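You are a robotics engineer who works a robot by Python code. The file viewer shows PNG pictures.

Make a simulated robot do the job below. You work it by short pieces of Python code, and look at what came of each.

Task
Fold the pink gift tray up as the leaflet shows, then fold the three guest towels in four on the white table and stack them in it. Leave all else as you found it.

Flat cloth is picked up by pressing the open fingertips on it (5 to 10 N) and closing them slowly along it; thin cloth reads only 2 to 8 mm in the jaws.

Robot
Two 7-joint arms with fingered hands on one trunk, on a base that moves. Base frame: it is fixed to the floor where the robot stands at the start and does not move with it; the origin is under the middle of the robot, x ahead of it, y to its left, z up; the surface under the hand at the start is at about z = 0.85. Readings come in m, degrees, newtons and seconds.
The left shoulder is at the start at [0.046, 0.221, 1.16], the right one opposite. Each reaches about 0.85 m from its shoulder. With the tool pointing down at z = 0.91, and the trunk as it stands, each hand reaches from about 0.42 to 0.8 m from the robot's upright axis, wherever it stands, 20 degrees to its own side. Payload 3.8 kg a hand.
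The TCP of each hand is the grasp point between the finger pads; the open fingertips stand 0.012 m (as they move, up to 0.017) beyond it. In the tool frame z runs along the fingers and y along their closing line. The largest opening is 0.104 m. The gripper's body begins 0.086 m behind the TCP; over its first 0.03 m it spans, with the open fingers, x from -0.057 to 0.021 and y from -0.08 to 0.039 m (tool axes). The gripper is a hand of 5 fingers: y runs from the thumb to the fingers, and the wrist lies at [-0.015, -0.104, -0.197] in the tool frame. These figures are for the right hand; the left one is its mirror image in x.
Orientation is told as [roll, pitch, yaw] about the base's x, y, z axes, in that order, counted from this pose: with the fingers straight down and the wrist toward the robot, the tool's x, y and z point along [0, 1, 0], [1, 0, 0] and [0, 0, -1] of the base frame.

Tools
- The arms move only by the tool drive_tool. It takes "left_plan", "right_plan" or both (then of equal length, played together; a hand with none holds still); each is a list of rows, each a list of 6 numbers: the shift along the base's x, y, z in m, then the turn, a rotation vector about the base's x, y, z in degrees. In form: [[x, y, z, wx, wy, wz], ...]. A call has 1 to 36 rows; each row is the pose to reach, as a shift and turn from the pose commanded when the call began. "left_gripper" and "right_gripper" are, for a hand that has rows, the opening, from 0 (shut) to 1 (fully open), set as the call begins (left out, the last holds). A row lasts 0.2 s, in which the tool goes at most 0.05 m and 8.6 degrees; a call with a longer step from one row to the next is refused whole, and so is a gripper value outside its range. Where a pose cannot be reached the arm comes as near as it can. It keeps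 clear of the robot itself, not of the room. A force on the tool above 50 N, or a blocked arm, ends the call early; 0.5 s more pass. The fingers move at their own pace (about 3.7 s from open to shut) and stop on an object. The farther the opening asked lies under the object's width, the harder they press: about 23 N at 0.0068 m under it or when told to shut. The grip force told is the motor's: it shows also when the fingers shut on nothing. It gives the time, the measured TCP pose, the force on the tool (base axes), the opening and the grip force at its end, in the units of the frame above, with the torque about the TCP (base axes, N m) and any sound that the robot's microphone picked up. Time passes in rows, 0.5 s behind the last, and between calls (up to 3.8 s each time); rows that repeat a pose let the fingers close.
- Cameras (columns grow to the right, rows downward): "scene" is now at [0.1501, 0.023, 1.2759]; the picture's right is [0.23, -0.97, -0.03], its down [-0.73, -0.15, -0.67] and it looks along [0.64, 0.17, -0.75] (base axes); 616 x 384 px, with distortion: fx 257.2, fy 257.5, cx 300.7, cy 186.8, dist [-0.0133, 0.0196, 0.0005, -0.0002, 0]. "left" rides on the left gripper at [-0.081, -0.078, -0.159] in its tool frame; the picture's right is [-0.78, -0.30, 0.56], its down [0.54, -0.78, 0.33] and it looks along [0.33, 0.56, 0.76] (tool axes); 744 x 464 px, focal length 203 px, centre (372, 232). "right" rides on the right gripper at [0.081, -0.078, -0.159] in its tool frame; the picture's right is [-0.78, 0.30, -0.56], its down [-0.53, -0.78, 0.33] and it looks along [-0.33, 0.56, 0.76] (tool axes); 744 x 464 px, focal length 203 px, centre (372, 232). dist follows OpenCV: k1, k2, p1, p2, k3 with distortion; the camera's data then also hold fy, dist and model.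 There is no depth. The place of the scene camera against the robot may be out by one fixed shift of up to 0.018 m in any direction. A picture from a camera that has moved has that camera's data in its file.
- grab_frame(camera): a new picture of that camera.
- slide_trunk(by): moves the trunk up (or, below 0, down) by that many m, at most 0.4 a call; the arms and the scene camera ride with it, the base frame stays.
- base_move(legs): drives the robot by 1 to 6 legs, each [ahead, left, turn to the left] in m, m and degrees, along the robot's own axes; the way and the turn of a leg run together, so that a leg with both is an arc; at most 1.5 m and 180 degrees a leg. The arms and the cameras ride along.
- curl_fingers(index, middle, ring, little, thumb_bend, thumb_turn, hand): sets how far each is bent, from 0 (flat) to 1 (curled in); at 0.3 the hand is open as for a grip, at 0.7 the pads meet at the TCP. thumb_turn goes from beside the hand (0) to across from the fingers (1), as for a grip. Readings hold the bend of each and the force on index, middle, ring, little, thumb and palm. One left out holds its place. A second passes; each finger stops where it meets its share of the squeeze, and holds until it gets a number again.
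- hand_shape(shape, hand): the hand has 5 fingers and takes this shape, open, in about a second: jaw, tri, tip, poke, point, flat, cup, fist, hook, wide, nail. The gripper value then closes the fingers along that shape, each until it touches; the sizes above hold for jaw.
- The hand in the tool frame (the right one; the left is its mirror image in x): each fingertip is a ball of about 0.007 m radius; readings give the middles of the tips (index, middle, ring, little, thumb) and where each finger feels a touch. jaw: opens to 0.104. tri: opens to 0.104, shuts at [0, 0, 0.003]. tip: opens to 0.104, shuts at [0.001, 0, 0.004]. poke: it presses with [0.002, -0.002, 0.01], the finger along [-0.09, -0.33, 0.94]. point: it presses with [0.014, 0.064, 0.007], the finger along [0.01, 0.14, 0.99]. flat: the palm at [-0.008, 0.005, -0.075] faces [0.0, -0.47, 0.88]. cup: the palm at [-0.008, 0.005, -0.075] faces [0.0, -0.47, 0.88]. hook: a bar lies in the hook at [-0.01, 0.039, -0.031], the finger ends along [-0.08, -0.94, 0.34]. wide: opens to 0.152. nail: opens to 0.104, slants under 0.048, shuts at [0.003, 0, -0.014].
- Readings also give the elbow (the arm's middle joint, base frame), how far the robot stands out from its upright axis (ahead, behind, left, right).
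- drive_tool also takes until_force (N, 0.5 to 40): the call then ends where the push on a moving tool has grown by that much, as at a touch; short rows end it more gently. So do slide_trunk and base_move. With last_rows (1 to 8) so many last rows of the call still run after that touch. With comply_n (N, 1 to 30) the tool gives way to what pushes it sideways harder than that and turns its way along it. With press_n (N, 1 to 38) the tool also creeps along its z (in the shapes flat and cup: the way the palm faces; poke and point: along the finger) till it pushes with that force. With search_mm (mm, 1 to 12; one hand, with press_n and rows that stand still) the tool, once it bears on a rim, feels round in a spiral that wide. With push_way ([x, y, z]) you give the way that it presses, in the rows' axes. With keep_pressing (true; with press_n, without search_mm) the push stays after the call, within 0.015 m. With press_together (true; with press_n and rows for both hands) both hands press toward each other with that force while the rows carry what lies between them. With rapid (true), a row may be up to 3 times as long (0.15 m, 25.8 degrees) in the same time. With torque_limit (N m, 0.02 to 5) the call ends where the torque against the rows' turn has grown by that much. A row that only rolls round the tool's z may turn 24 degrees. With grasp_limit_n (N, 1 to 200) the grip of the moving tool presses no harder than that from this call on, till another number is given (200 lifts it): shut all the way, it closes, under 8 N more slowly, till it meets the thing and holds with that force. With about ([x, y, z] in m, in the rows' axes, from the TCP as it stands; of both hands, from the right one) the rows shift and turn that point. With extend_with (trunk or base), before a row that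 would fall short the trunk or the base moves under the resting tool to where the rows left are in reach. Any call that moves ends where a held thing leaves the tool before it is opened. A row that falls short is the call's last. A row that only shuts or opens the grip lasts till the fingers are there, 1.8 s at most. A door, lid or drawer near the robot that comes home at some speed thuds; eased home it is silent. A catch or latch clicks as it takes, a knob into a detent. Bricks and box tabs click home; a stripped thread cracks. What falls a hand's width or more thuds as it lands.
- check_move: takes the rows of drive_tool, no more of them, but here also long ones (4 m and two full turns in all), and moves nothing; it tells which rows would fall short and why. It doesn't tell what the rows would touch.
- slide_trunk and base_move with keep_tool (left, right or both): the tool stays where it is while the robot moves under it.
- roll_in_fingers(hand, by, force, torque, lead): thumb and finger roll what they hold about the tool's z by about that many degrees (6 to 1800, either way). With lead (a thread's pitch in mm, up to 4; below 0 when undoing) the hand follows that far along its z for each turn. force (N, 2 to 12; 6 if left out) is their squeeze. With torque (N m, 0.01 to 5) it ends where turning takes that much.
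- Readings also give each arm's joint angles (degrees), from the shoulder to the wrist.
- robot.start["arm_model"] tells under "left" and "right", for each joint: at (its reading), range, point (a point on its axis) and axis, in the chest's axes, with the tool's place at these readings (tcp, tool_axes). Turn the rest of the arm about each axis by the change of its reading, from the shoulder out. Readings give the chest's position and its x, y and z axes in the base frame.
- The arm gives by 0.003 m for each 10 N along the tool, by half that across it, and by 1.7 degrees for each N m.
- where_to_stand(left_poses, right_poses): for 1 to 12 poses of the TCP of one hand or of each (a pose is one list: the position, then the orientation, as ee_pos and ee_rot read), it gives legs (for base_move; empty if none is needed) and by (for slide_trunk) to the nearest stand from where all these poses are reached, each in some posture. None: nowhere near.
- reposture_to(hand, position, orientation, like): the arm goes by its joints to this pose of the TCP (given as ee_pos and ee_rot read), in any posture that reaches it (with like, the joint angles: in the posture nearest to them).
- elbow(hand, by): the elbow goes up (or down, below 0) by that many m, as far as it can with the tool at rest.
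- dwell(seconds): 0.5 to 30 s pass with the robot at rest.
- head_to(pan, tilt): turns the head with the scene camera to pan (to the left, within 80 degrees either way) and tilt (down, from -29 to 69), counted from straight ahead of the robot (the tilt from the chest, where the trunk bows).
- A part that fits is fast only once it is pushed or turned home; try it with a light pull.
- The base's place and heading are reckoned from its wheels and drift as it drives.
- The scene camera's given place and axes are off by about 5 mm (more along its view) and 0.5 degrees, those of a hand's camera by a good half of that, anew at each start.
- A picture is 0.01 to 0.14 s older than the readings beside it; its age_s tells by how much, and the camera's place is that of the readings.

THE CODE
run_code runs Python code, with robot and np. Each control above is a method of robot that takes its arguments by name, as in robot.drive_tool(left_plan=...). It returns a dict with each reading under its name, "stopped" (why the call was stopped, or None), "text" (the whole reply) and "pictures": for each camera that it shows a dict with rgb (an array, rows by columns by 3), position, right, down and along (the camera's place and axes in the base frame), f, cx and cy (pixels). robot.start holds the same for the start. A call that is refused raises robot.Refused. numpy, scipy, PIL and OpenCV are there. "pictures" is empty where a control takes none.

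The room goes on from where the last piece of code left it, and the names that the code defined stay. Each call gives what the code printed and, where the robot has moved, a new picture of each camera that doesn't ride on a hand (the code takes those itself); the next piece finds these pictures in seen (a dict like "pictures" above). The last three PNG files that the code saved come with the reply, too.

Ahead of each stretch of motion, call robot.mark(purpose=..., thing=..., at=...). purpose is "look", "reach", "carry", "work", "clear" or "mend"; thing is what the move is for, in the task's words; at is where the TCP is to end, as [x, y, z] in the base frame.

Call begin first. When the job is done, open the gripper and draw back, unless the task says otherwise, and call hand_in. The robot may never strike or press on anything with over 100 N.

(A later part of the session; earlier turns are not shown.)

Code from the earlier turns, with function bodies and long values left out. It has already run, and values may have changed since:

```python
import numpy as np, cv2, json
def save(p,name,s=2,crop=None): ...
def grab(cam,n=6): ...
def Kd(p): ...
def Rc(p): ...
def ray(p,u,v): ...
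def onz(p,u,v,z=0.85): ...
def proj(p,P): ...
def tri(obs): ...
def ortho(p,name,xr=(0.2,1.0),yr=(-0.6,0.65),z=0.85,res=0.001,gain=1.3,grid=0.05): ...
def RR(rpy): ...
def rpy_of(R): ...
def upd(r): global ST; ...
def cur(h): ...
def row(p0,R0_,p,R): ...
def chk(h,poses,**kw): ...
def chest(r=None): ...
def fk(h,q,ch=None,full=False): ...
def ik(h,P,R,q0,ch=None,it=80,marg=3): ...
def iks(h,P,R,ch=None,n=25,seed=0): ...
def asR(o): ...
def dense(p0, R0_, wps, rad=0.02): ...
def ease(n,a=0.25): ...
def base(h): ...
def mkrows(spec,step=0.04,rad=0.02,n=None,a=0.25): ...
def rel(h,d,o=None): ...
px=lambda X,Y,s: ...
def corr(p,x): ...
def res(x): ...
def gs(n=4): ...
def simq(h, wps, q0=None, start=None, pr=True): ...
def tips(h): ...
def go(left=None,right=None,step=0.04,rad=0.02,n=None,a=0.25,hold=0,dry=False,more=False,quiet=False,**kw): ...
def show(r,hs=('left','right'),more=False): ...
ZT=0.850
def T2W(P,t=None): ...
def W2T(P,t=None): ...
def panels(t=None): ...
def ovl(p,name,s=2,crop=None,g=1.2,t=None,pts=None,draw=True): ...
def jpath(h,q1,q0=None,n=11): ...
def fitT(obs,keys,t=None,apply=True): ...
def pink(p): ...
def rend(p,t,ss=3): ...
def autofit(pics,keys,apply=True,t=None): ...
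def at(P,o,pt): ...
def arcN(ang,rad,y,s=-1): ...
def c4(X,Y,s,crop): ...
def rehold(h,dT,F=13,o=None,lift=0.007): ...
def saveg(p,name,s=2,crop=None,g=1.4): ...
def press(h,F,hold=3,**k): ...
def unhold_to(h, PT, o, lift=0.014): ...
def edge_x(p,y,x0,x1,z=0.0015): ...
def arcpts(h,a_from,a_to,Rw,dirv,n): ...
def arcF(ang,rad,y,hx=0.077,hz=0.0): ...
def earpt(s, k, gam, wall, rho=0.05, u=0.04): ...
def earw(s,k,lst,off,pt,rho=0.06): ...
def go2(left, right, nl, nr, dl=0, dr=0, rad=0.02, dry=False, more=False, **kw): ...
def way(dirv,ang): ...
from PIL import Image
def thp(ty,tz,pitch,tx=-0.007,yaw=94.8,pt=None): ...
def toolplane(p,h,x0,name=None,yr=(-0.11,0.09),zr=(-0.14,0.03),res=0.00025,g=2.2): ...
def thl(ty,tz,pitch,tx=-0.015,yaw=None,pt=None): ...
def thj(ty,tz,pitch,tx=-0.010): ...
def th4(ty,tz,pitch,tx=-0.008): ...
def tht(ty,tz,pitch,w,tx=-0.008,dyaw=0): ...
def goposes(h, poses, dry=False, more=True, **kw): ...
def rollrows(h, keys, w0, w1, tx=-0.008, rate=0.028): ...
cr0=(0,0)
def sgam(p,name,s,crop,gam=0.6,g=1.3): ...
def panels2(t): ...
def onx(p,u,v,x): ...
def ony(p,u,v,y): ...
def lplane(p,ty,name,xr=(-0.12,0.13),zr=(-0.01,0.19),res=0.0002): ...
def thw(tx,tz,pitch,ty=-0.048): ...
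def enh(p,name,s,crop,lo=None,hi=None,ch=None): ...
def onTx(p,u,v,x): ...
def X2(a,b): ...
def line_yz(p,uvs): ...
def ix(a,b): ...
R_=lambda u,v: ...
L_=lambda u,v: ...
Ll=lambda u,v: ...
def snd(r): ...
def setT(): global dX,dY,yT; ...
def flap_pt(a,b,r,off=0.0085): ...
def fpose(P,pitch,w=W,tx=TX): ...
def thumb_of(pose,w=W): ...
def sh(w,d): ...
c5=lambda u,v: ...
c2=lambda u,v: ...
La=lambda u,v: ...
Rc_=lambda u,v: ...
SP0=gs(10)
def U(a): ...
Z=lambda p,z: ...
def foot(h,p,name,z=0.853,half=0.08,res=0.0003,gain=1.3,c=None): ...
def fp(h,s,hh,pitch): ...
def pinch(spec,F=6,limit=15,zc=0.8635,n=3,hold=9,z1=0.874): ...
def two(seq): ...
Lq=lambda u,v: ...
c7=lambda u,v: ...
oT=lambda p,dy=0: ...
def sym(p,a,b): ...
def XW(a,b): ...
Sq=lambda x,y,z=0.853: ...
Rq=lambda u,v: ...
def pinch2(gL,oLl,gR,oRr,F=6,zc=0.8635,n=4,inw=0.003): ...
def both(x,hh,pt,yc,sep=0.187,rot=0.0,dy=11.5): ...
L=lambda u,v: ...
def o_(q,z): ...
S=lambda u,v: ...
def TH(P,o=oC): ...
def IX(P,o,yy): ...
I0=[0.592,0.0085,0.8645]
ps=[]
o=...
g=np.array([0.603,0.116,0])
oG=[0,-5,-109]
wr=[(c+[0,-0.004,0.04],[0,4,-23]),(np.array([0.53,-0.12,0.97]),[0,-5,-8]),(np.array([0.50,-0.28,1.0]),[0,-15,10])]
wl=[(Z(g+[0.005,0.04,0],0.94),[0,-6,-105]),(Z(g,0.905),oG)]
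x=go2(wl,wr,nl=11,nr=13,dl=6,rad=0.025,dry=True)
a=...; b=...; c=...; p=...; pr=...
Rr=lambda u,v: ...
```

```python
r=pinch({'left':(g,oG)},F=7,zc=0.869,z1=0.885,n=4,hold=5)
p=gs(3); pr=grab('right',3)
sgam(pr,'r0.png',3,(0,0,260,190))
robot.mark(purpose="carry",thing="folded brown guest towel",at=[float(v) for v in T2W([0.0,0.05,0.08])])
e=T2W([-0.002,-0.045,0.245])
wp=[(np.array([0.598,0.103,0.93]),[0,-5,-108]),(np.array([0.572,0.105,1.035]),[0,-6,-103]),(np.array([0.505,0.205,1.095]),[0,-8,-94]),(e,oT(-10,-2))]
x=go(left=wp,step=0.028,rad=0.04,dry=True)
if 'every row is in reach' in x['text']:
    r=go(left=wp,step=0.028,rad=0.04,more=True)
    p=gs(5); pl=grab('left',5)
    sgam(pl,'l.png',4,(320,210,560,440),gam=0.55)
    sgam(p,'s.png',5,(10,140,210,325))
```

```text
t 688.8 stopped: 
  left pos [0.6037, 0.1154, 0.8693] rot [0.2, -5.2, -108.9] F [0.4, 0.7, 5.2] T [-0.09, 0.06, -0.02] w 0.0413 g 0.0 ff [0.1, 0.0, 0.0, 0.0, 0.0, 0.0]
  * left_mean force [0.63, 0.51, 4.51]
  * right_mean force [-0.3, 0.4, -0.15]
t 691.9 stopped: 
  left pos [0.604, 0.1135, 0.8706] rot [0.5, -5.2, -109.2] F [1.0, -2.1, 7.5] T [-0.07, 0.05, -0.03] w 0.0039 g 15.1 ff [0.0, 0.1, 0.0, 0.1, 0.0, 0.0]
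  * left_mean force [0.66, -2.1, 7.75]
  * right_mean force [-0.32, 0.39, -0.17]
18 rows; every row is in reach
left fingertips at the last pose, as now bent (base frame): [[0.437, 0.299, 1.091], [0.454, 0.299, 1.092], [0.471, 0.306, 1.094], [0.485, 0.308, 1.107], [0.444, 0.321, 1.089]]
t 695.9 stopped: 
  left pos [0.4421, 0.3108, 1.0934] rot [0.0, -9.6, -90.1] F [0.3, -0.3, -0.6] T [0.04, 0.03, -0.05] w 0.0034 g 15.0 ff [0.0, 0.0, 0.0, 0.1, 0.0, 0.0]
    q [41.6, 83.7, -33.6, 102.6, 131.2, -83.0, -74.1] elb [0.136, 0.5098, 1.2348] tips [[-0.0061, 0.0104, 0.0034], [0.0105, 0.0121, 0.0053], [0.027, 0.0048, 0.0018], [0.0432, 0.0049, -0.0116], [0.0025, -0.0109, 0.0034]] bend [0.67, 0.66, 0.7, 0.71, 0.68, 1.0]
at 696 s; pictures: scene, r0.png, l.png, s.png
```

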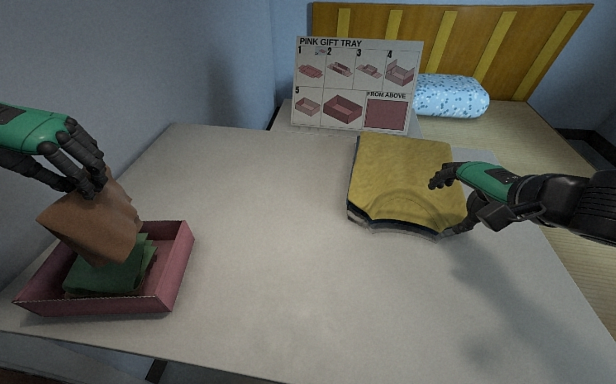

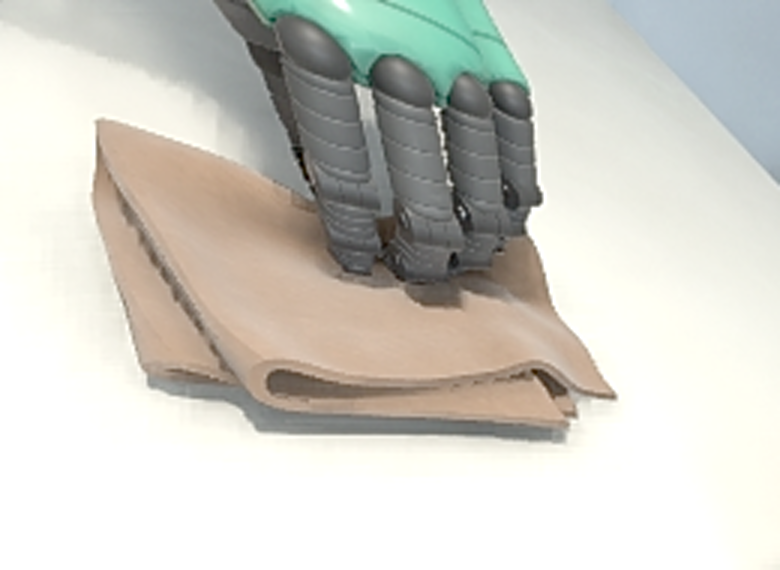

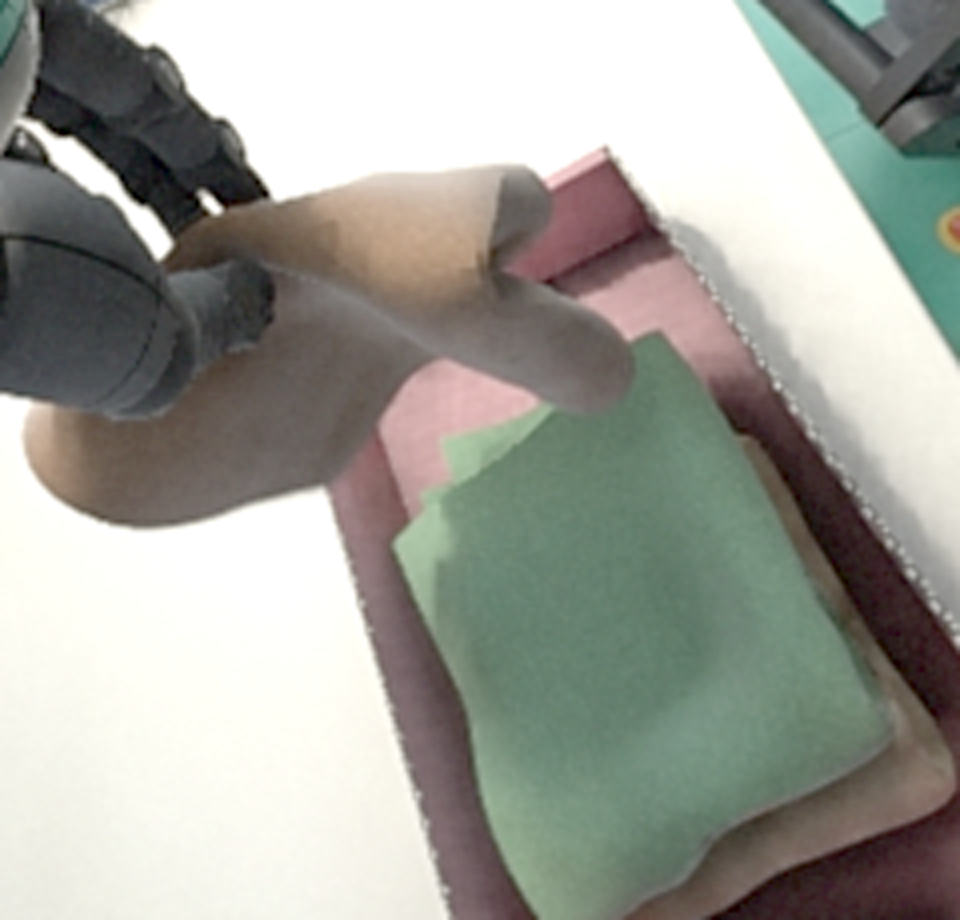

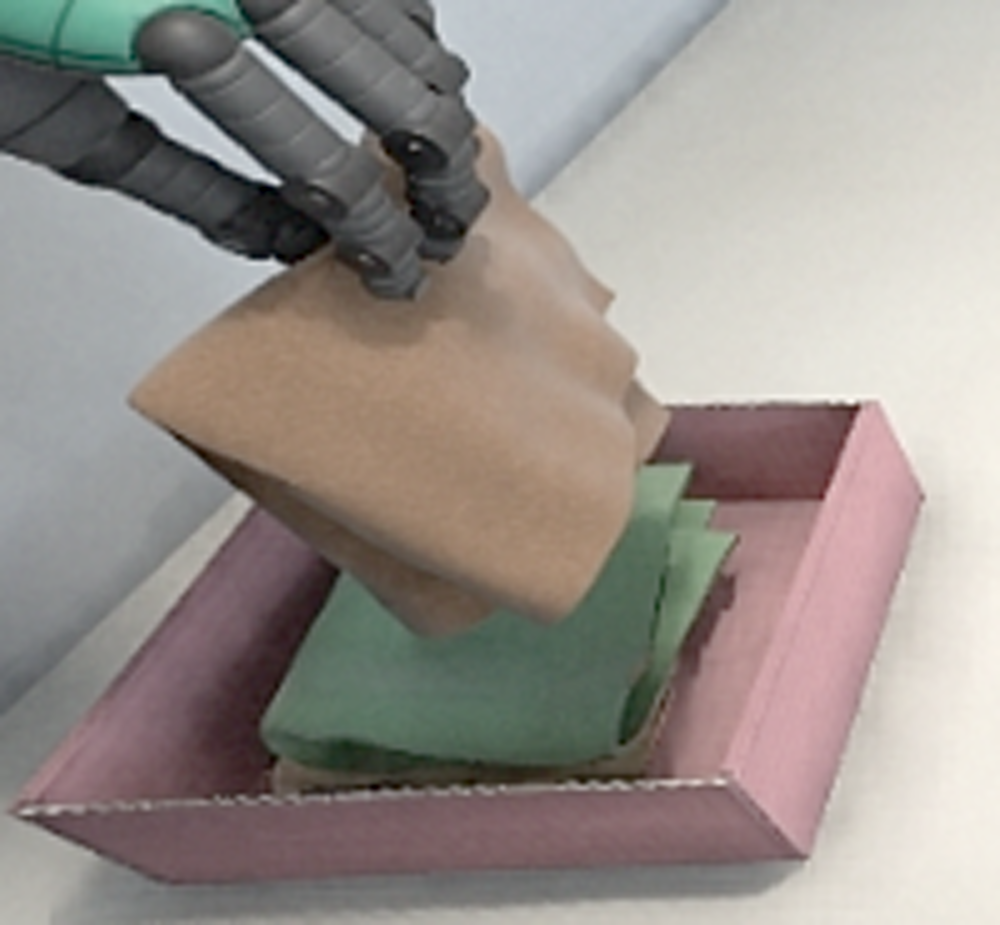

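```python
L=lambda u,v:(pl,(320+(u+0.5)/4-0.5,210+(v+0.5)/4-0.5)); S=lambda u,v:(p,(10+(u+0.5)/5-0.5,140+(v+0.5)/5-0.5))
print('bottom near',X2(L(620,385),S(440,632)))
print('top near',X2(L(540,205),S(555,612)))
print('crease near',X2(L(490,265),S(130,402)))
print('tcp',W2T(cur('left')[0]))
print('green top corner',X2(L(392,543),S(692,464)))
print('green 2',X2(L(422,492),S(715,502)))
print('green 3',X2(L(442,438),S(740,535)))
print('green near loop',X2(L(660,332),S(630,735)))
print('green vertex',X2(L(890,735),S(263,730)))
print('tray near right top',X2(L(607,148),S(733,772)))
for nm,uv in dict(top=(612,295),low=(670,412)).items():
    for X in (0.03,0.05,0.07):
        o=np.array(p['position']); d=ray(p,*S(*uv)[1]); a=W2T(o); b=W2T(o+d)-a; print(nm,(a+b*(X-a[0])/b[0]).round(3))
```

```text
bottom near (array([-0.0479, -0.0167,  0.1108]), np.float64(0.0008))
top near (array([-0.0572, -0.0692,  0.1337]), np.float64(0.0039))
crease near (array([-0.0522, -0.0093,  0.2392]), np.float64(0.0026))
tcp [-0.00170396 -0.04494336  0.2434    ]
green top corner (array([ 0.0729, -0.0221,  0.0371]), np.float64(0.0027))
green 2 (array([ 0.0553, -0.0363,  0.0314]), np.float64(0.0043))
green 3 (array([ 0.0385, -0.0525,  0.0297]), np.float64(0.005))
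green near loop (array([-0.0584, -0.0494,  0.0412]), np.float64(0.0116))
green vertex (array([-0.0532,  0.0732,  0.0551]), np.float64(0.0031))
tray near right top (array([-0.0845, -0.1097,  0.0695]), np.float64(0.0073))
top [ 0.03  -0.077  0.192]
top [ 0.05  -0.059  0.172]
top [ 0.07  -0.041  0.151]
low [ 0.03  -0.069  0.129]
low [ 0.05  -0.051  0.104]
low [ 0.07  -0.032  0.08 ]
at 696 s; pictures: none, as the robot has not moved
```

```python
wp=[(T2W([-0.003,-0.055,0.212]),oT(-10,0)),(T2W([-0.004,-0.076,0.183]),oT(-10,1)),(T2W([-0.005,-0.054,0.155]),oT(-10,1)),(T2W([-0.007,0.0,0.106]),oT(-10,0)),(T2W([-0.008,0.031,0.087]),oT(-9,0)),(T2W([-0.008,0.048,0.080]),oT(-8,0))]
x=go(left=wp,step=0.016,rad=0.012,dry=True)
if 'every row is in reach' in x['text']:
    r=go(left=wp,step=0.016,rad=0.012,more=True)
    p=gs(3)
    sgam(p,'s.png',4,(0,120,230,340))
    pl=grab('left',3)
    sgam(pl,'l.png',3,(270,130,620,440),gam=0.55)
```

```text
17 rows; every row is in reach
left fingertips at the last pose, as now bent (base frame): [[0.428, 0.393, 0.926], [0.445, 0.391, 0.926], [0.46, 0.399, 0.929], [0.476, 0.402, 0.942], [0.436, 0.414, 0.924]]
t 701.7 stopped: 
  left pos [0.433, 0.403, 0.9285] rot [0.2, -8.0, -88.1] F [0.3, -1.0, -0.4] T [0.05, 0.03, -0.05] w 0.0034 g 15.5 ff [0.0, 0.0, 0.1, 0.0, 0.0, 0.0]
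    q [26.6, 82.1, -41.4, 85.1, 130.8, -75.8, -101.2] elb [0.1311, 0.5081, 1.2121] tips [[-0.0061, 0.0104, 0.0034], [0.0112, 0.0115, 0.0048], [0.0282, 0.005, 0.0003], [0.0432, 0.0049, -0.0116], [0.0025, -0.0109, 0.0034]] bend [0.67, 0.66, 0.7, 0.71, 0.68, 1.0]
at 702 s; pictures: scene, s.png, l.png
```

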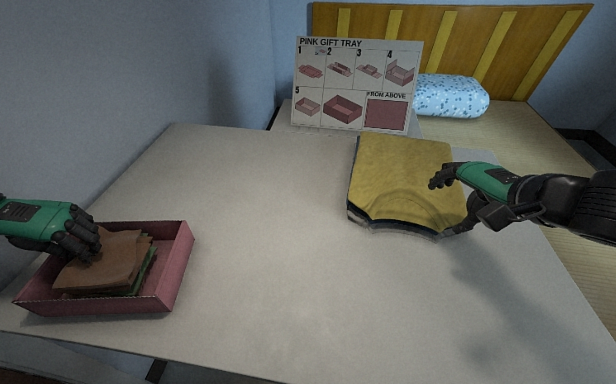

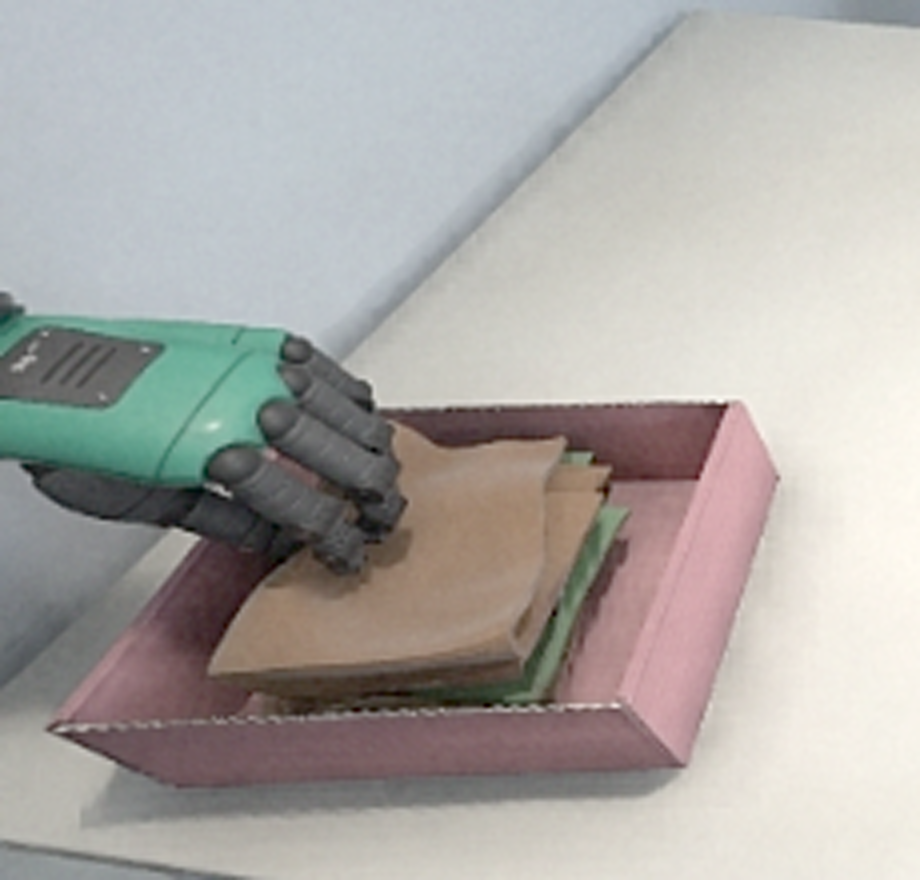

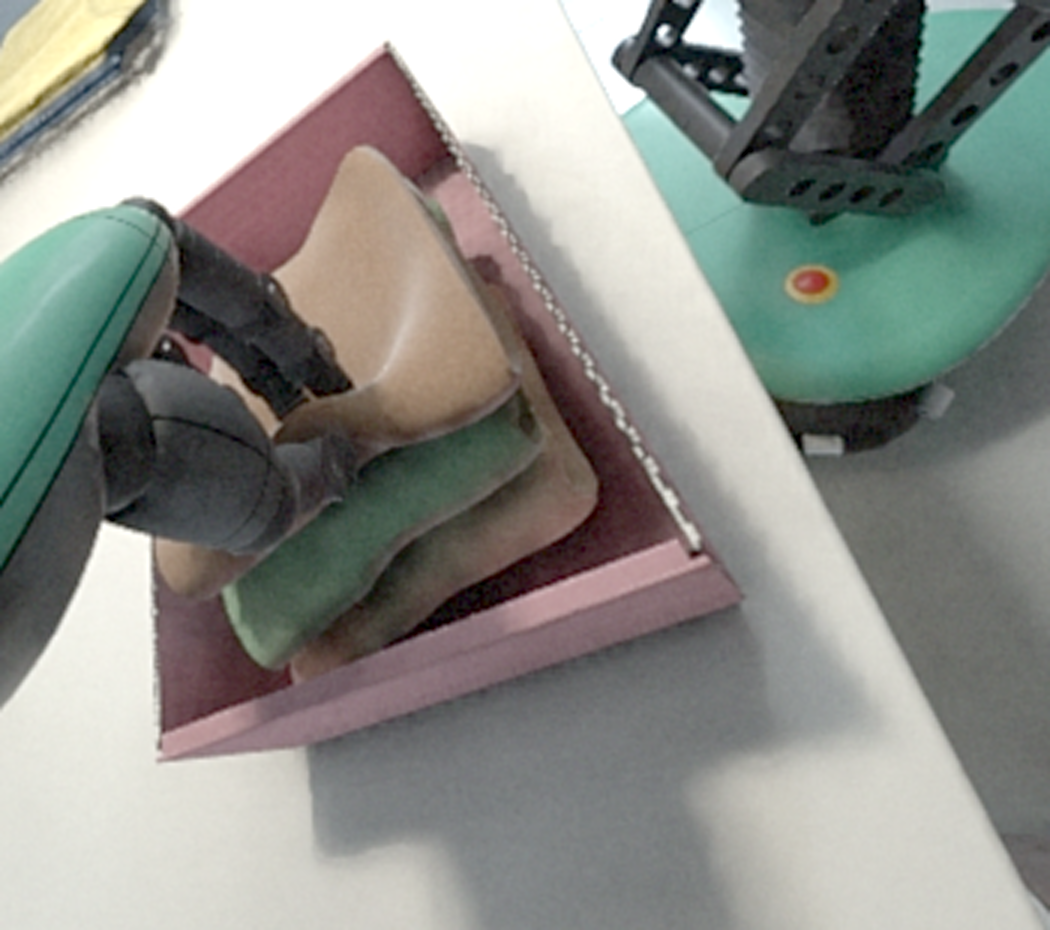

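```python
robot.mark(purpose="clear",thing="brown guest towel",at=[float(v) for v in T2W([0.01,0.03,0.19])])
seq=[(0.049,0.078,-8),(0.051,0.076,-7),(0.054,0.076,-6),(0.056,0.076,-5),(0.058,0.078,-4),(0.060,0.084,-4),(0.061,0.097,-4),(0.060,0.118,-5),(0.055,0.144,-6),(0.044,0.170,-7),(0.03,0.19,-8)]
r=goposes('left',[(T2W([-0.008 if i<8 else -0.008+0.006*(i-7),a,b]),oT(c,0 if i<8 else 2*(i-7))) for i,(a,b,c) in enumerate(seq)],left_gripper=0.36)
p=gs(6)
sgam(p,'s.png',5,(0,180,210,330))
pl=grab('left',6)
sgam(pl,'l.png',4,(340,150,590,420),gam=0.55)
```

```text
t 704.3 stopped: 
  left pos [0.4516, 0.3857, 1.0388] rot [0.0, -7.8, -82.1] F [0.5, -0.6, -0.2] T [0.08, 0.05, -0.02] w 0.0364 g 0.0 ff [0.0, 0.1, 0.0, 0.1, 0.0, 0.1]
    q [32.5, 88.3, -34.7, 93.2, 133.0, -78.1, -84.5] elb [0.1201, 0.5119, 1.247] tips [[-0.0056, 0.0254, 0.0042], [0.0107, 0.0265, 0.0036], [0.0281, 0.0264, -0.0003], [0.0436, 0.0287, -0.0127], [0.0004, -0.0275, 0.0031]] bend [0.55, 0.55, 0.56, 0.55, 0.57, 1.0]
at 704 s; pictures: scene, s.png, l.png
```

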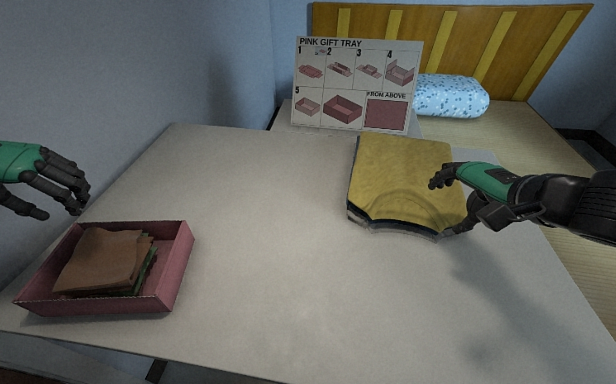

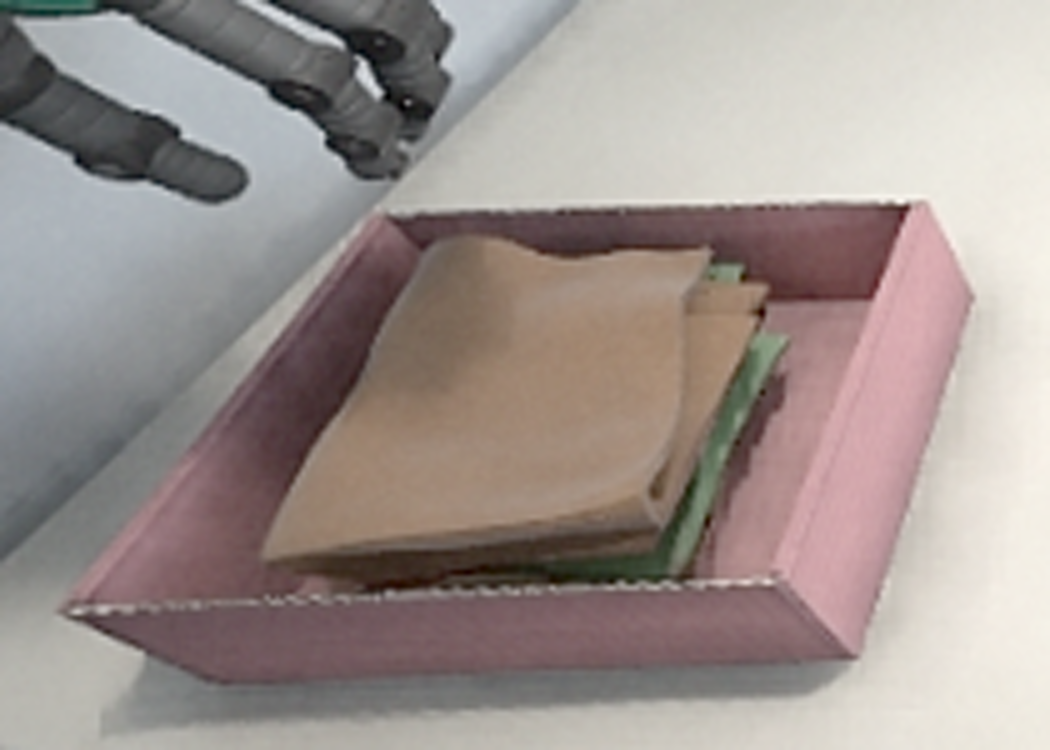

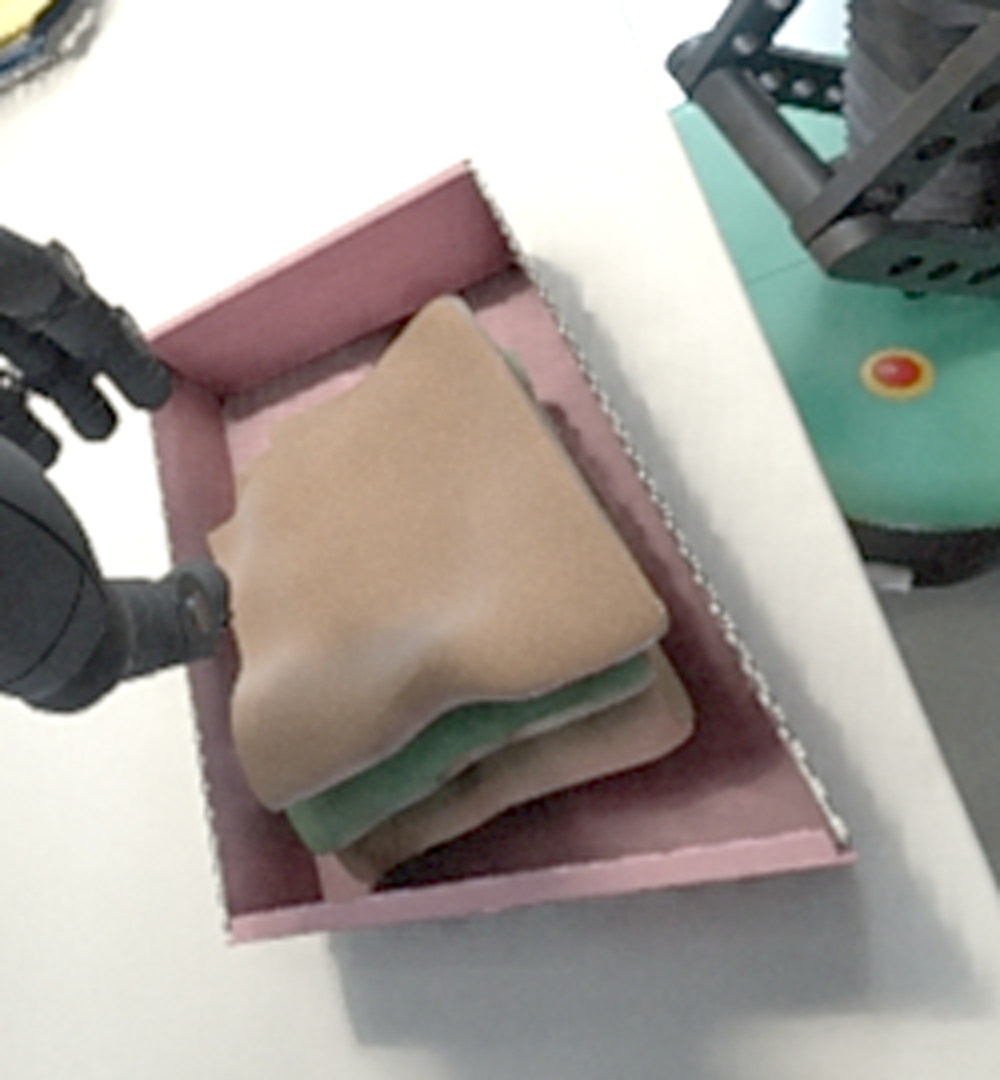

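```python
L=lambda u,v:(pl,(340+(u+0.5)/4-0.5,150+(v+0.5)/4-0.5)); S=lambda u,v:(p,((u+0.5)/5-0.5,180+(v+0.5)/5-0.5))
for nm,a,b in [('top',L(208,537),S(712,247)),('b',L(238,477),S(768,284)),('2nd',L(274,430),S(758,316)),('loop',L(445,297),S(650,500)),('vertex',L(667,625),S(262,555)),('farcrease',L(262,790),S(450,240))]:
    print(nm,X2(a,b))
sgam(p,'s.png',5,(335,120,485,250),gam=0.7,g=1.2)
print(SP0['position'],p['position'])
uv=proj(SP0,np.array([[0.75,-0.29,0.9]])); print(uv)
u0,v0=[int(t) for t in uv[0]]
globals()['cr0']=(u0-75,v0-55,u0+85,v0+80)
sgam(SP0,'s0.png',5,cr0,gam=0.7,g=1.2); print(cr0)
pr=grab('right',6); sgam(pr,'r.png',4,(230,150,450,360),gam=0.7,g=1.2)
```

```text
top (array([ 0.0699, -0.0165,  0.052 ]), np.float64(0.0048))
b (array([ 0.0556, -0.0418,  0.0421]), np.float64(0.0065))
2nd (array([ 0.0312, -0.0502,  0.0517]), np.float64(0.0089))
loop (array([-0.0571, -0.0558,  0.0734]), np.float64(0.0039))
vertex (array([-0.0702,  0.0676,  0.0727]), np.float64(0.0031))
farcrease (array([0.0606, 0.0796, 0.0721]), np.float64(0.0074))
[ 0.09340773 -0.00972384  1.3571725 ] [ 0.17630773 -0.00992384  1.3587725 ]
[[394.01607808 144.93097794]]
(319, 89, 479, 224)
at 704 s; pictures: s.png, s0.png, r.png
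```

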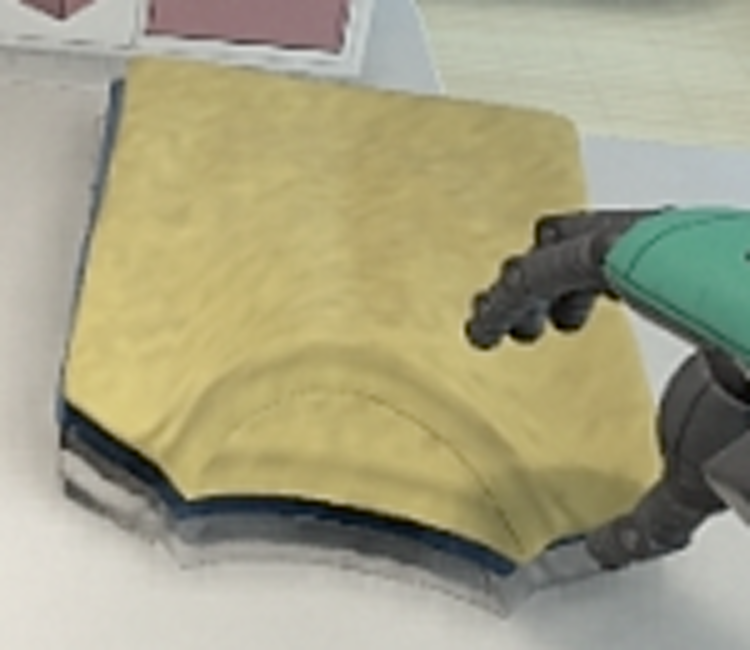

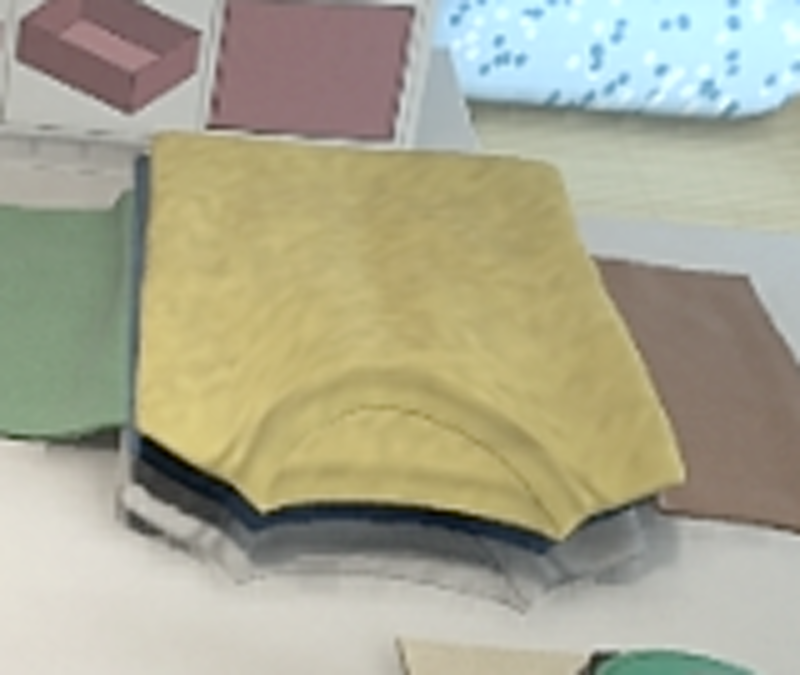

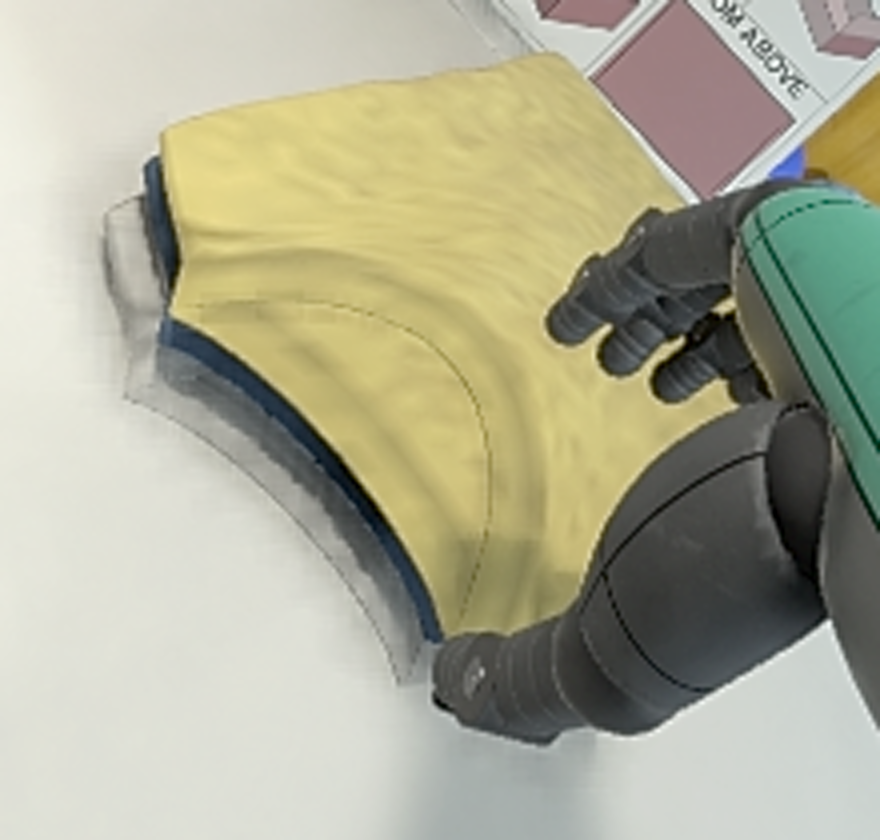

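```python
A=[(137,430),(265,512),(565,540),(685,485),(155,132),(560,165)]
B=[(64,398),(188,498),(522,562),(663,480),(130,58),(575,120)]
f=lambda q,o,uv,z:onz(q,o[0]+(uv[0]+0.5)/5-0.5,o[1]+(uv[1]+0.5)/5-0.5,z)
print(XW((p,(335+188/5,120+498/5)),(pr,(230+172/4,150+315/4))), XW((p,(335+64/5,120+398/5)),(pr,(230+163/4,150+130/4))))
for dz in (0.0,0.005):
    PA=np.array([f(SP0,(319,89),a,0.905+dz) for a in A]); PB=np.array([f(p,(335,120),b,0.905) for b in B])
    print((PB-PA)[:,:2].round(3).tolist(),'centre',(PB-PA)[[0,3,4,5]].mean(0).round(3))
a=PA[:,:2]-PA[:,:2].mean(0); b=PB[:,:2]-PB[:,:2].mean(0)
print('turn',np.degrees(np.arctan2((a[:,0]*b[:,1]-a[:,1]*b[:,0]).sum(),(a*b).sum())))
print('white collar',(f(p,(335,120),(503,615),0.865)-f(SP0,(319,89),(527,610),0.865)).round(3),(f(p,(335,120),(184,568),0.865)-f(SP0,(319,89),(243,586),0.865)).round(3))
```

```text
(array([ 0.5545, -0.1734,  0.8869]), np.float64(0.0001)) (array([ 0.6103, -0.1215,  0.8965]), np.float64(0.0015))
[[-0.004, 0.006], [-0.004, 0.015], [-0.02, 0.02], [-0.013, 0.014], [-0.019, -0.024], [-0.044, -0.014]] centre [-0.02  -0.004  0.   ]
[[0.002, 0.005], [0.001, 0.013], [-0.015, 0.017], [-0.008, 0.009], [-0.01, -0.025], [-0.036, -0.019]] centre [-0.013 -0.008 -0.005]
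turn -5.4516495415224036
white collar [-0.01   0.005  0.   ] [-0.     0.004  0.   ]
at 704 s; pictures: none, as the robot has not moved
```

```python
p=gs(10); pl=grab('left',10)
sgam(p,'s.png',20,(125,220,170,262),gam=0.6,g=1.3)
sgam(pl,'l.png',16,(382,235,432,295),gam=0.6,g=1.2)
for nm,uv,h in [('top',(712,247),0.050),('b',(768,284),0.042),('2nd',(758,316),0.052),('g_top',(745,265),0.037),('g3',(790,335),0.028)]:
    print(nm,W2T(onz(p,*S(*uv)[1],ZT+h)).round(4))
```

```text
top [ 0.0744 -0.0144  0.05  ]
b [ 0.0596 -0.0413  0.042 ]
2nd [ 0.0362 -0.05    0.052 ]
g_top [ 0.0739 -0.0237  0.037 ]
g3 [ 0.0424 -0.0517  0.028 ]
at 704 s; pictures: s.png, l.png
```

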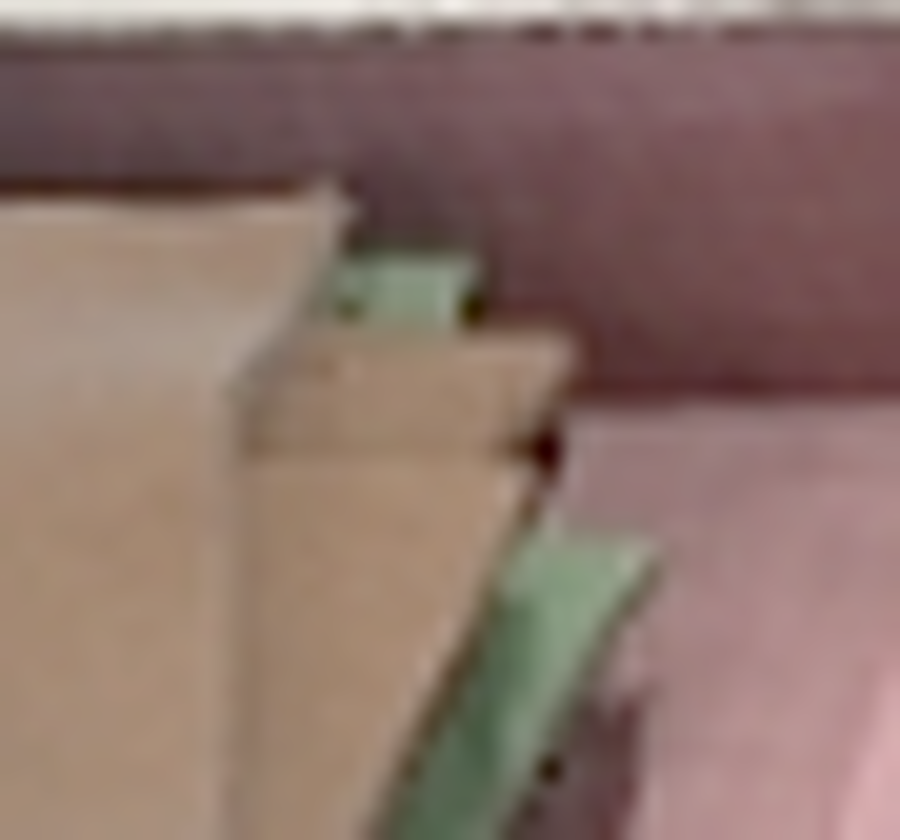

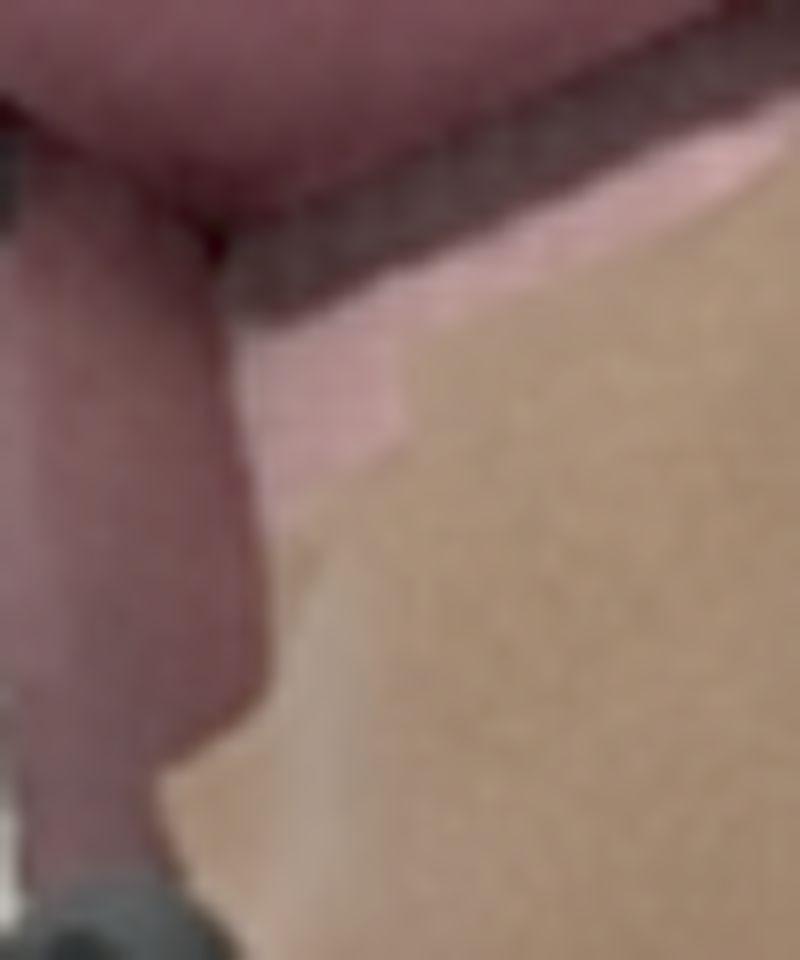

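```python
th=np.array([0.0004,-0.0275,0.0031]); oS=oT(-28,-4)
def TS(P): return T2W(P)-asR(oS)@th
robot.mark(purpose="work",thing="brown guest towel: smooth the top layer",at=[float(v) for v in TS([0.033,-0.008,0.060])])
wl=[(TS([0.036,0.026,0.10]),oS),(TS([0.040,0.022,0.064]),oS)]
x=go(left=wl+[(TS([0.033,-0.008,0.060]),oS)],n=12,rad=0.006,dry=True)
if 'every row is in reach' in x['text']:
    r=go(left=wl,n=8,rad=0.015,more=True)
    p=gs(5); pl=grab('left',5)
    sgam(p,'s.png',5,(0,180,210,330))
    sgam(pl,'l.png',4,(320,150,560,400),gam=0.55)
```

```text
12 rows; every row is in reach
left fingertips at the last pose, as now bent (base frame): [[0.468, 0.301, 0.933], [0.485, 0.301, 0.933], [0.502, 0.302, 0.937], [0.517, 0.305, 0.949], [0.476, 0.349, 0.909]]
t 706.3 stopped: 
  left pos [0.4806, 0.3557, 0.9285] rot [0.4, -27.9, -92.2] F [0.3, -0.2, 0.1] T [0.02, 0.01, -0.03] w 0.0364 g 0.0 ff [0.0, 0.1, 0.0, 0.1, 0.0, 0.1]
    q [36.3, 61.9, -40.6, 62.5, 134.0, -92.8, -106.5] elb [0.1911, 0.4691, 1.14] tips [[-0.0056, 0.0254, 0.0042], [0.0107, 0.0265, 0.0036], [0.0281, 0.0264, -0.0003], [0.0436, 0.0287, -0.0127], [0.0004, -0.0275, 0.0031]] bend [0.55, 0.55, 0.56, 0.55, 0.57, 1.0]
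at 706 s; pictures: scene, s.png, l.png
```

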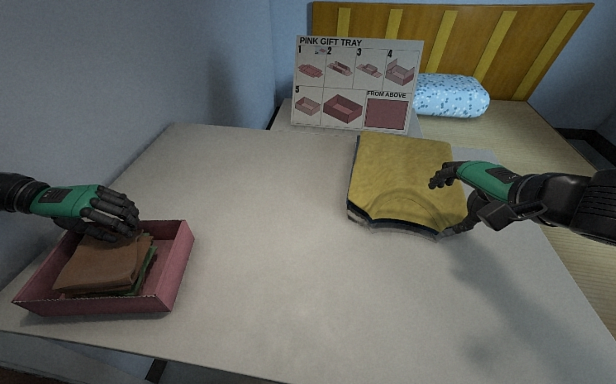

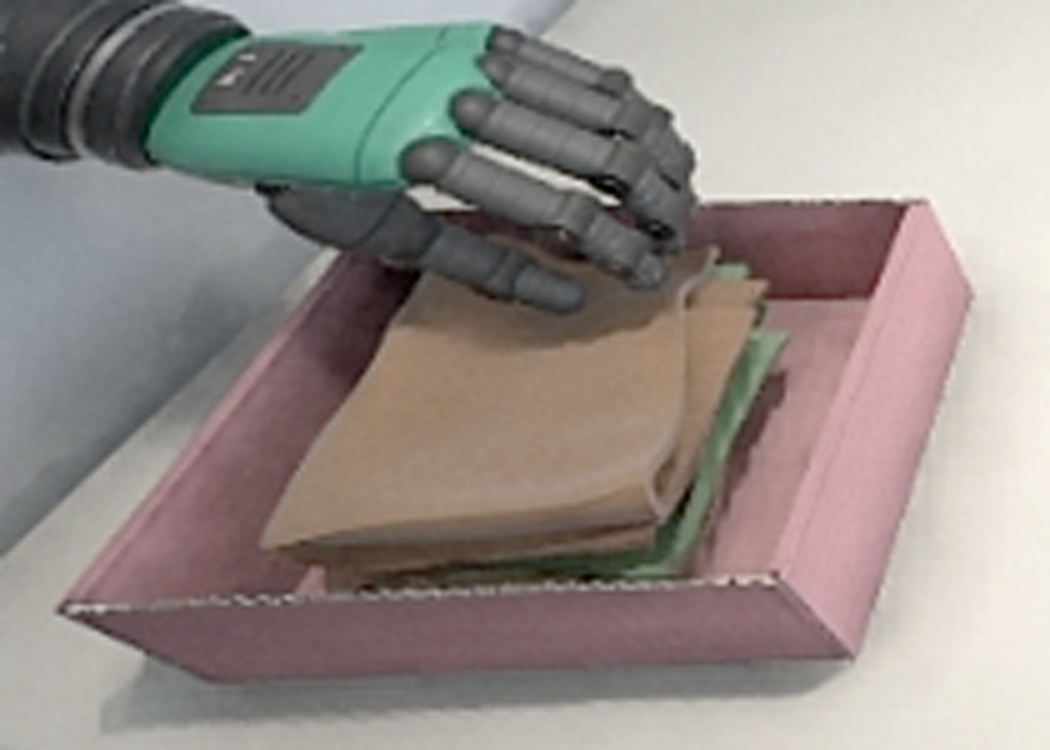

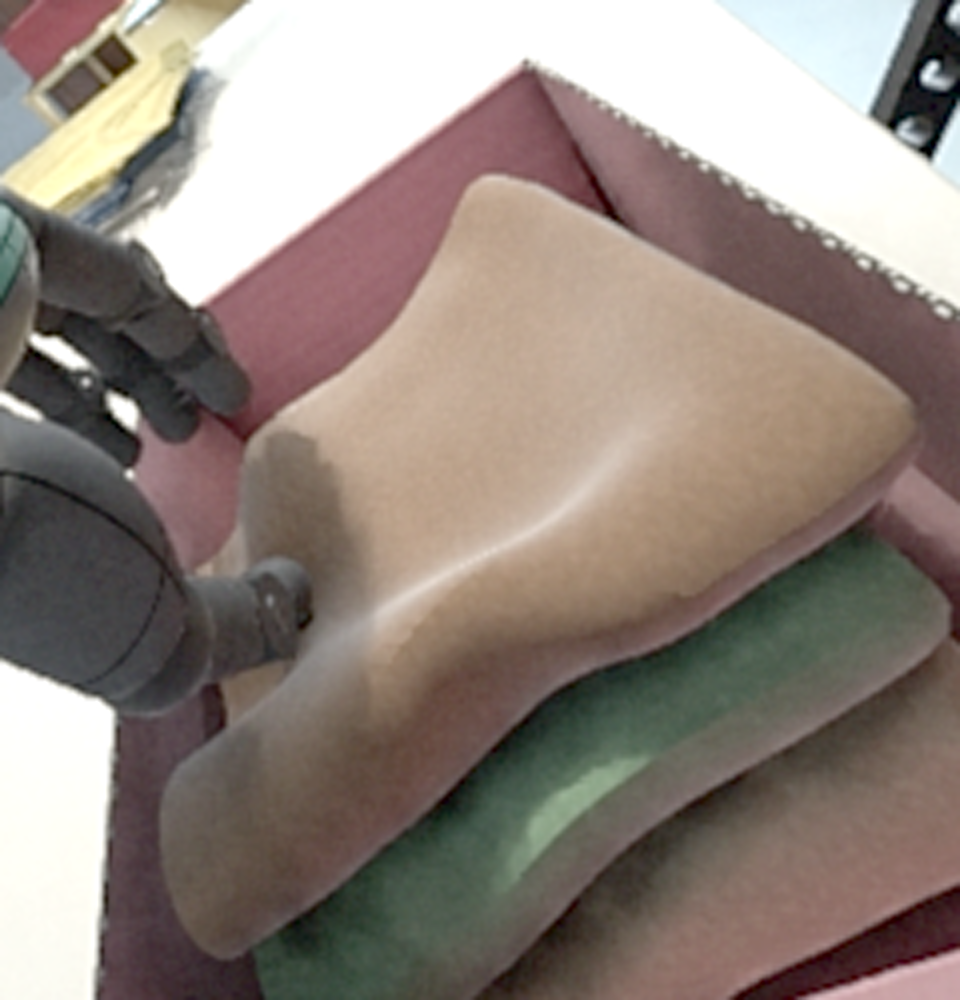

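```python
r=go(left=[(TS([0.039,0.016,0.061]),oS),(TS([0.033,-0.008,0.060]),oS)],n=7,rad=0.003,a=0.15,more=True)
p=gs(6); pl=grab('left',5)
sgam(p,'s.png',5,(0,180,210,330))
sgam(pl,'l.png',4,(320,150,560,400),gam=0.55)
```

```text
t 708.2 stopped: 
  left pos [0.475, 0.3262, 0.9244] rot [0.4, -27.8, -92.2] F [0.4, 0.3, 0.0] T [0.01, 0.02, -0.02] w 0.038 g 0.0 ff [0.1, 0.0, 0.1, 0.1, 0.0, 0.0]
    q [32.5, 63.2, -39.9, 70.2, 134.9, -87.2, -104.4] elb [0.1799, 0.4731, 1.138] tips [[-0.0056, 0.0254, 0.0042], [0.0107, 0.0265, 0.0036], [0.0281, 0.0264, -0.0003], [0.0436, 0.0287, -0.0127], [0.0004, -0.0275, 0.0031]] bend [0.55, 0.55, 0.56, 0.55, 0.55, 1.0]
at 708 s; pictures: scene, s.png, l.png
```

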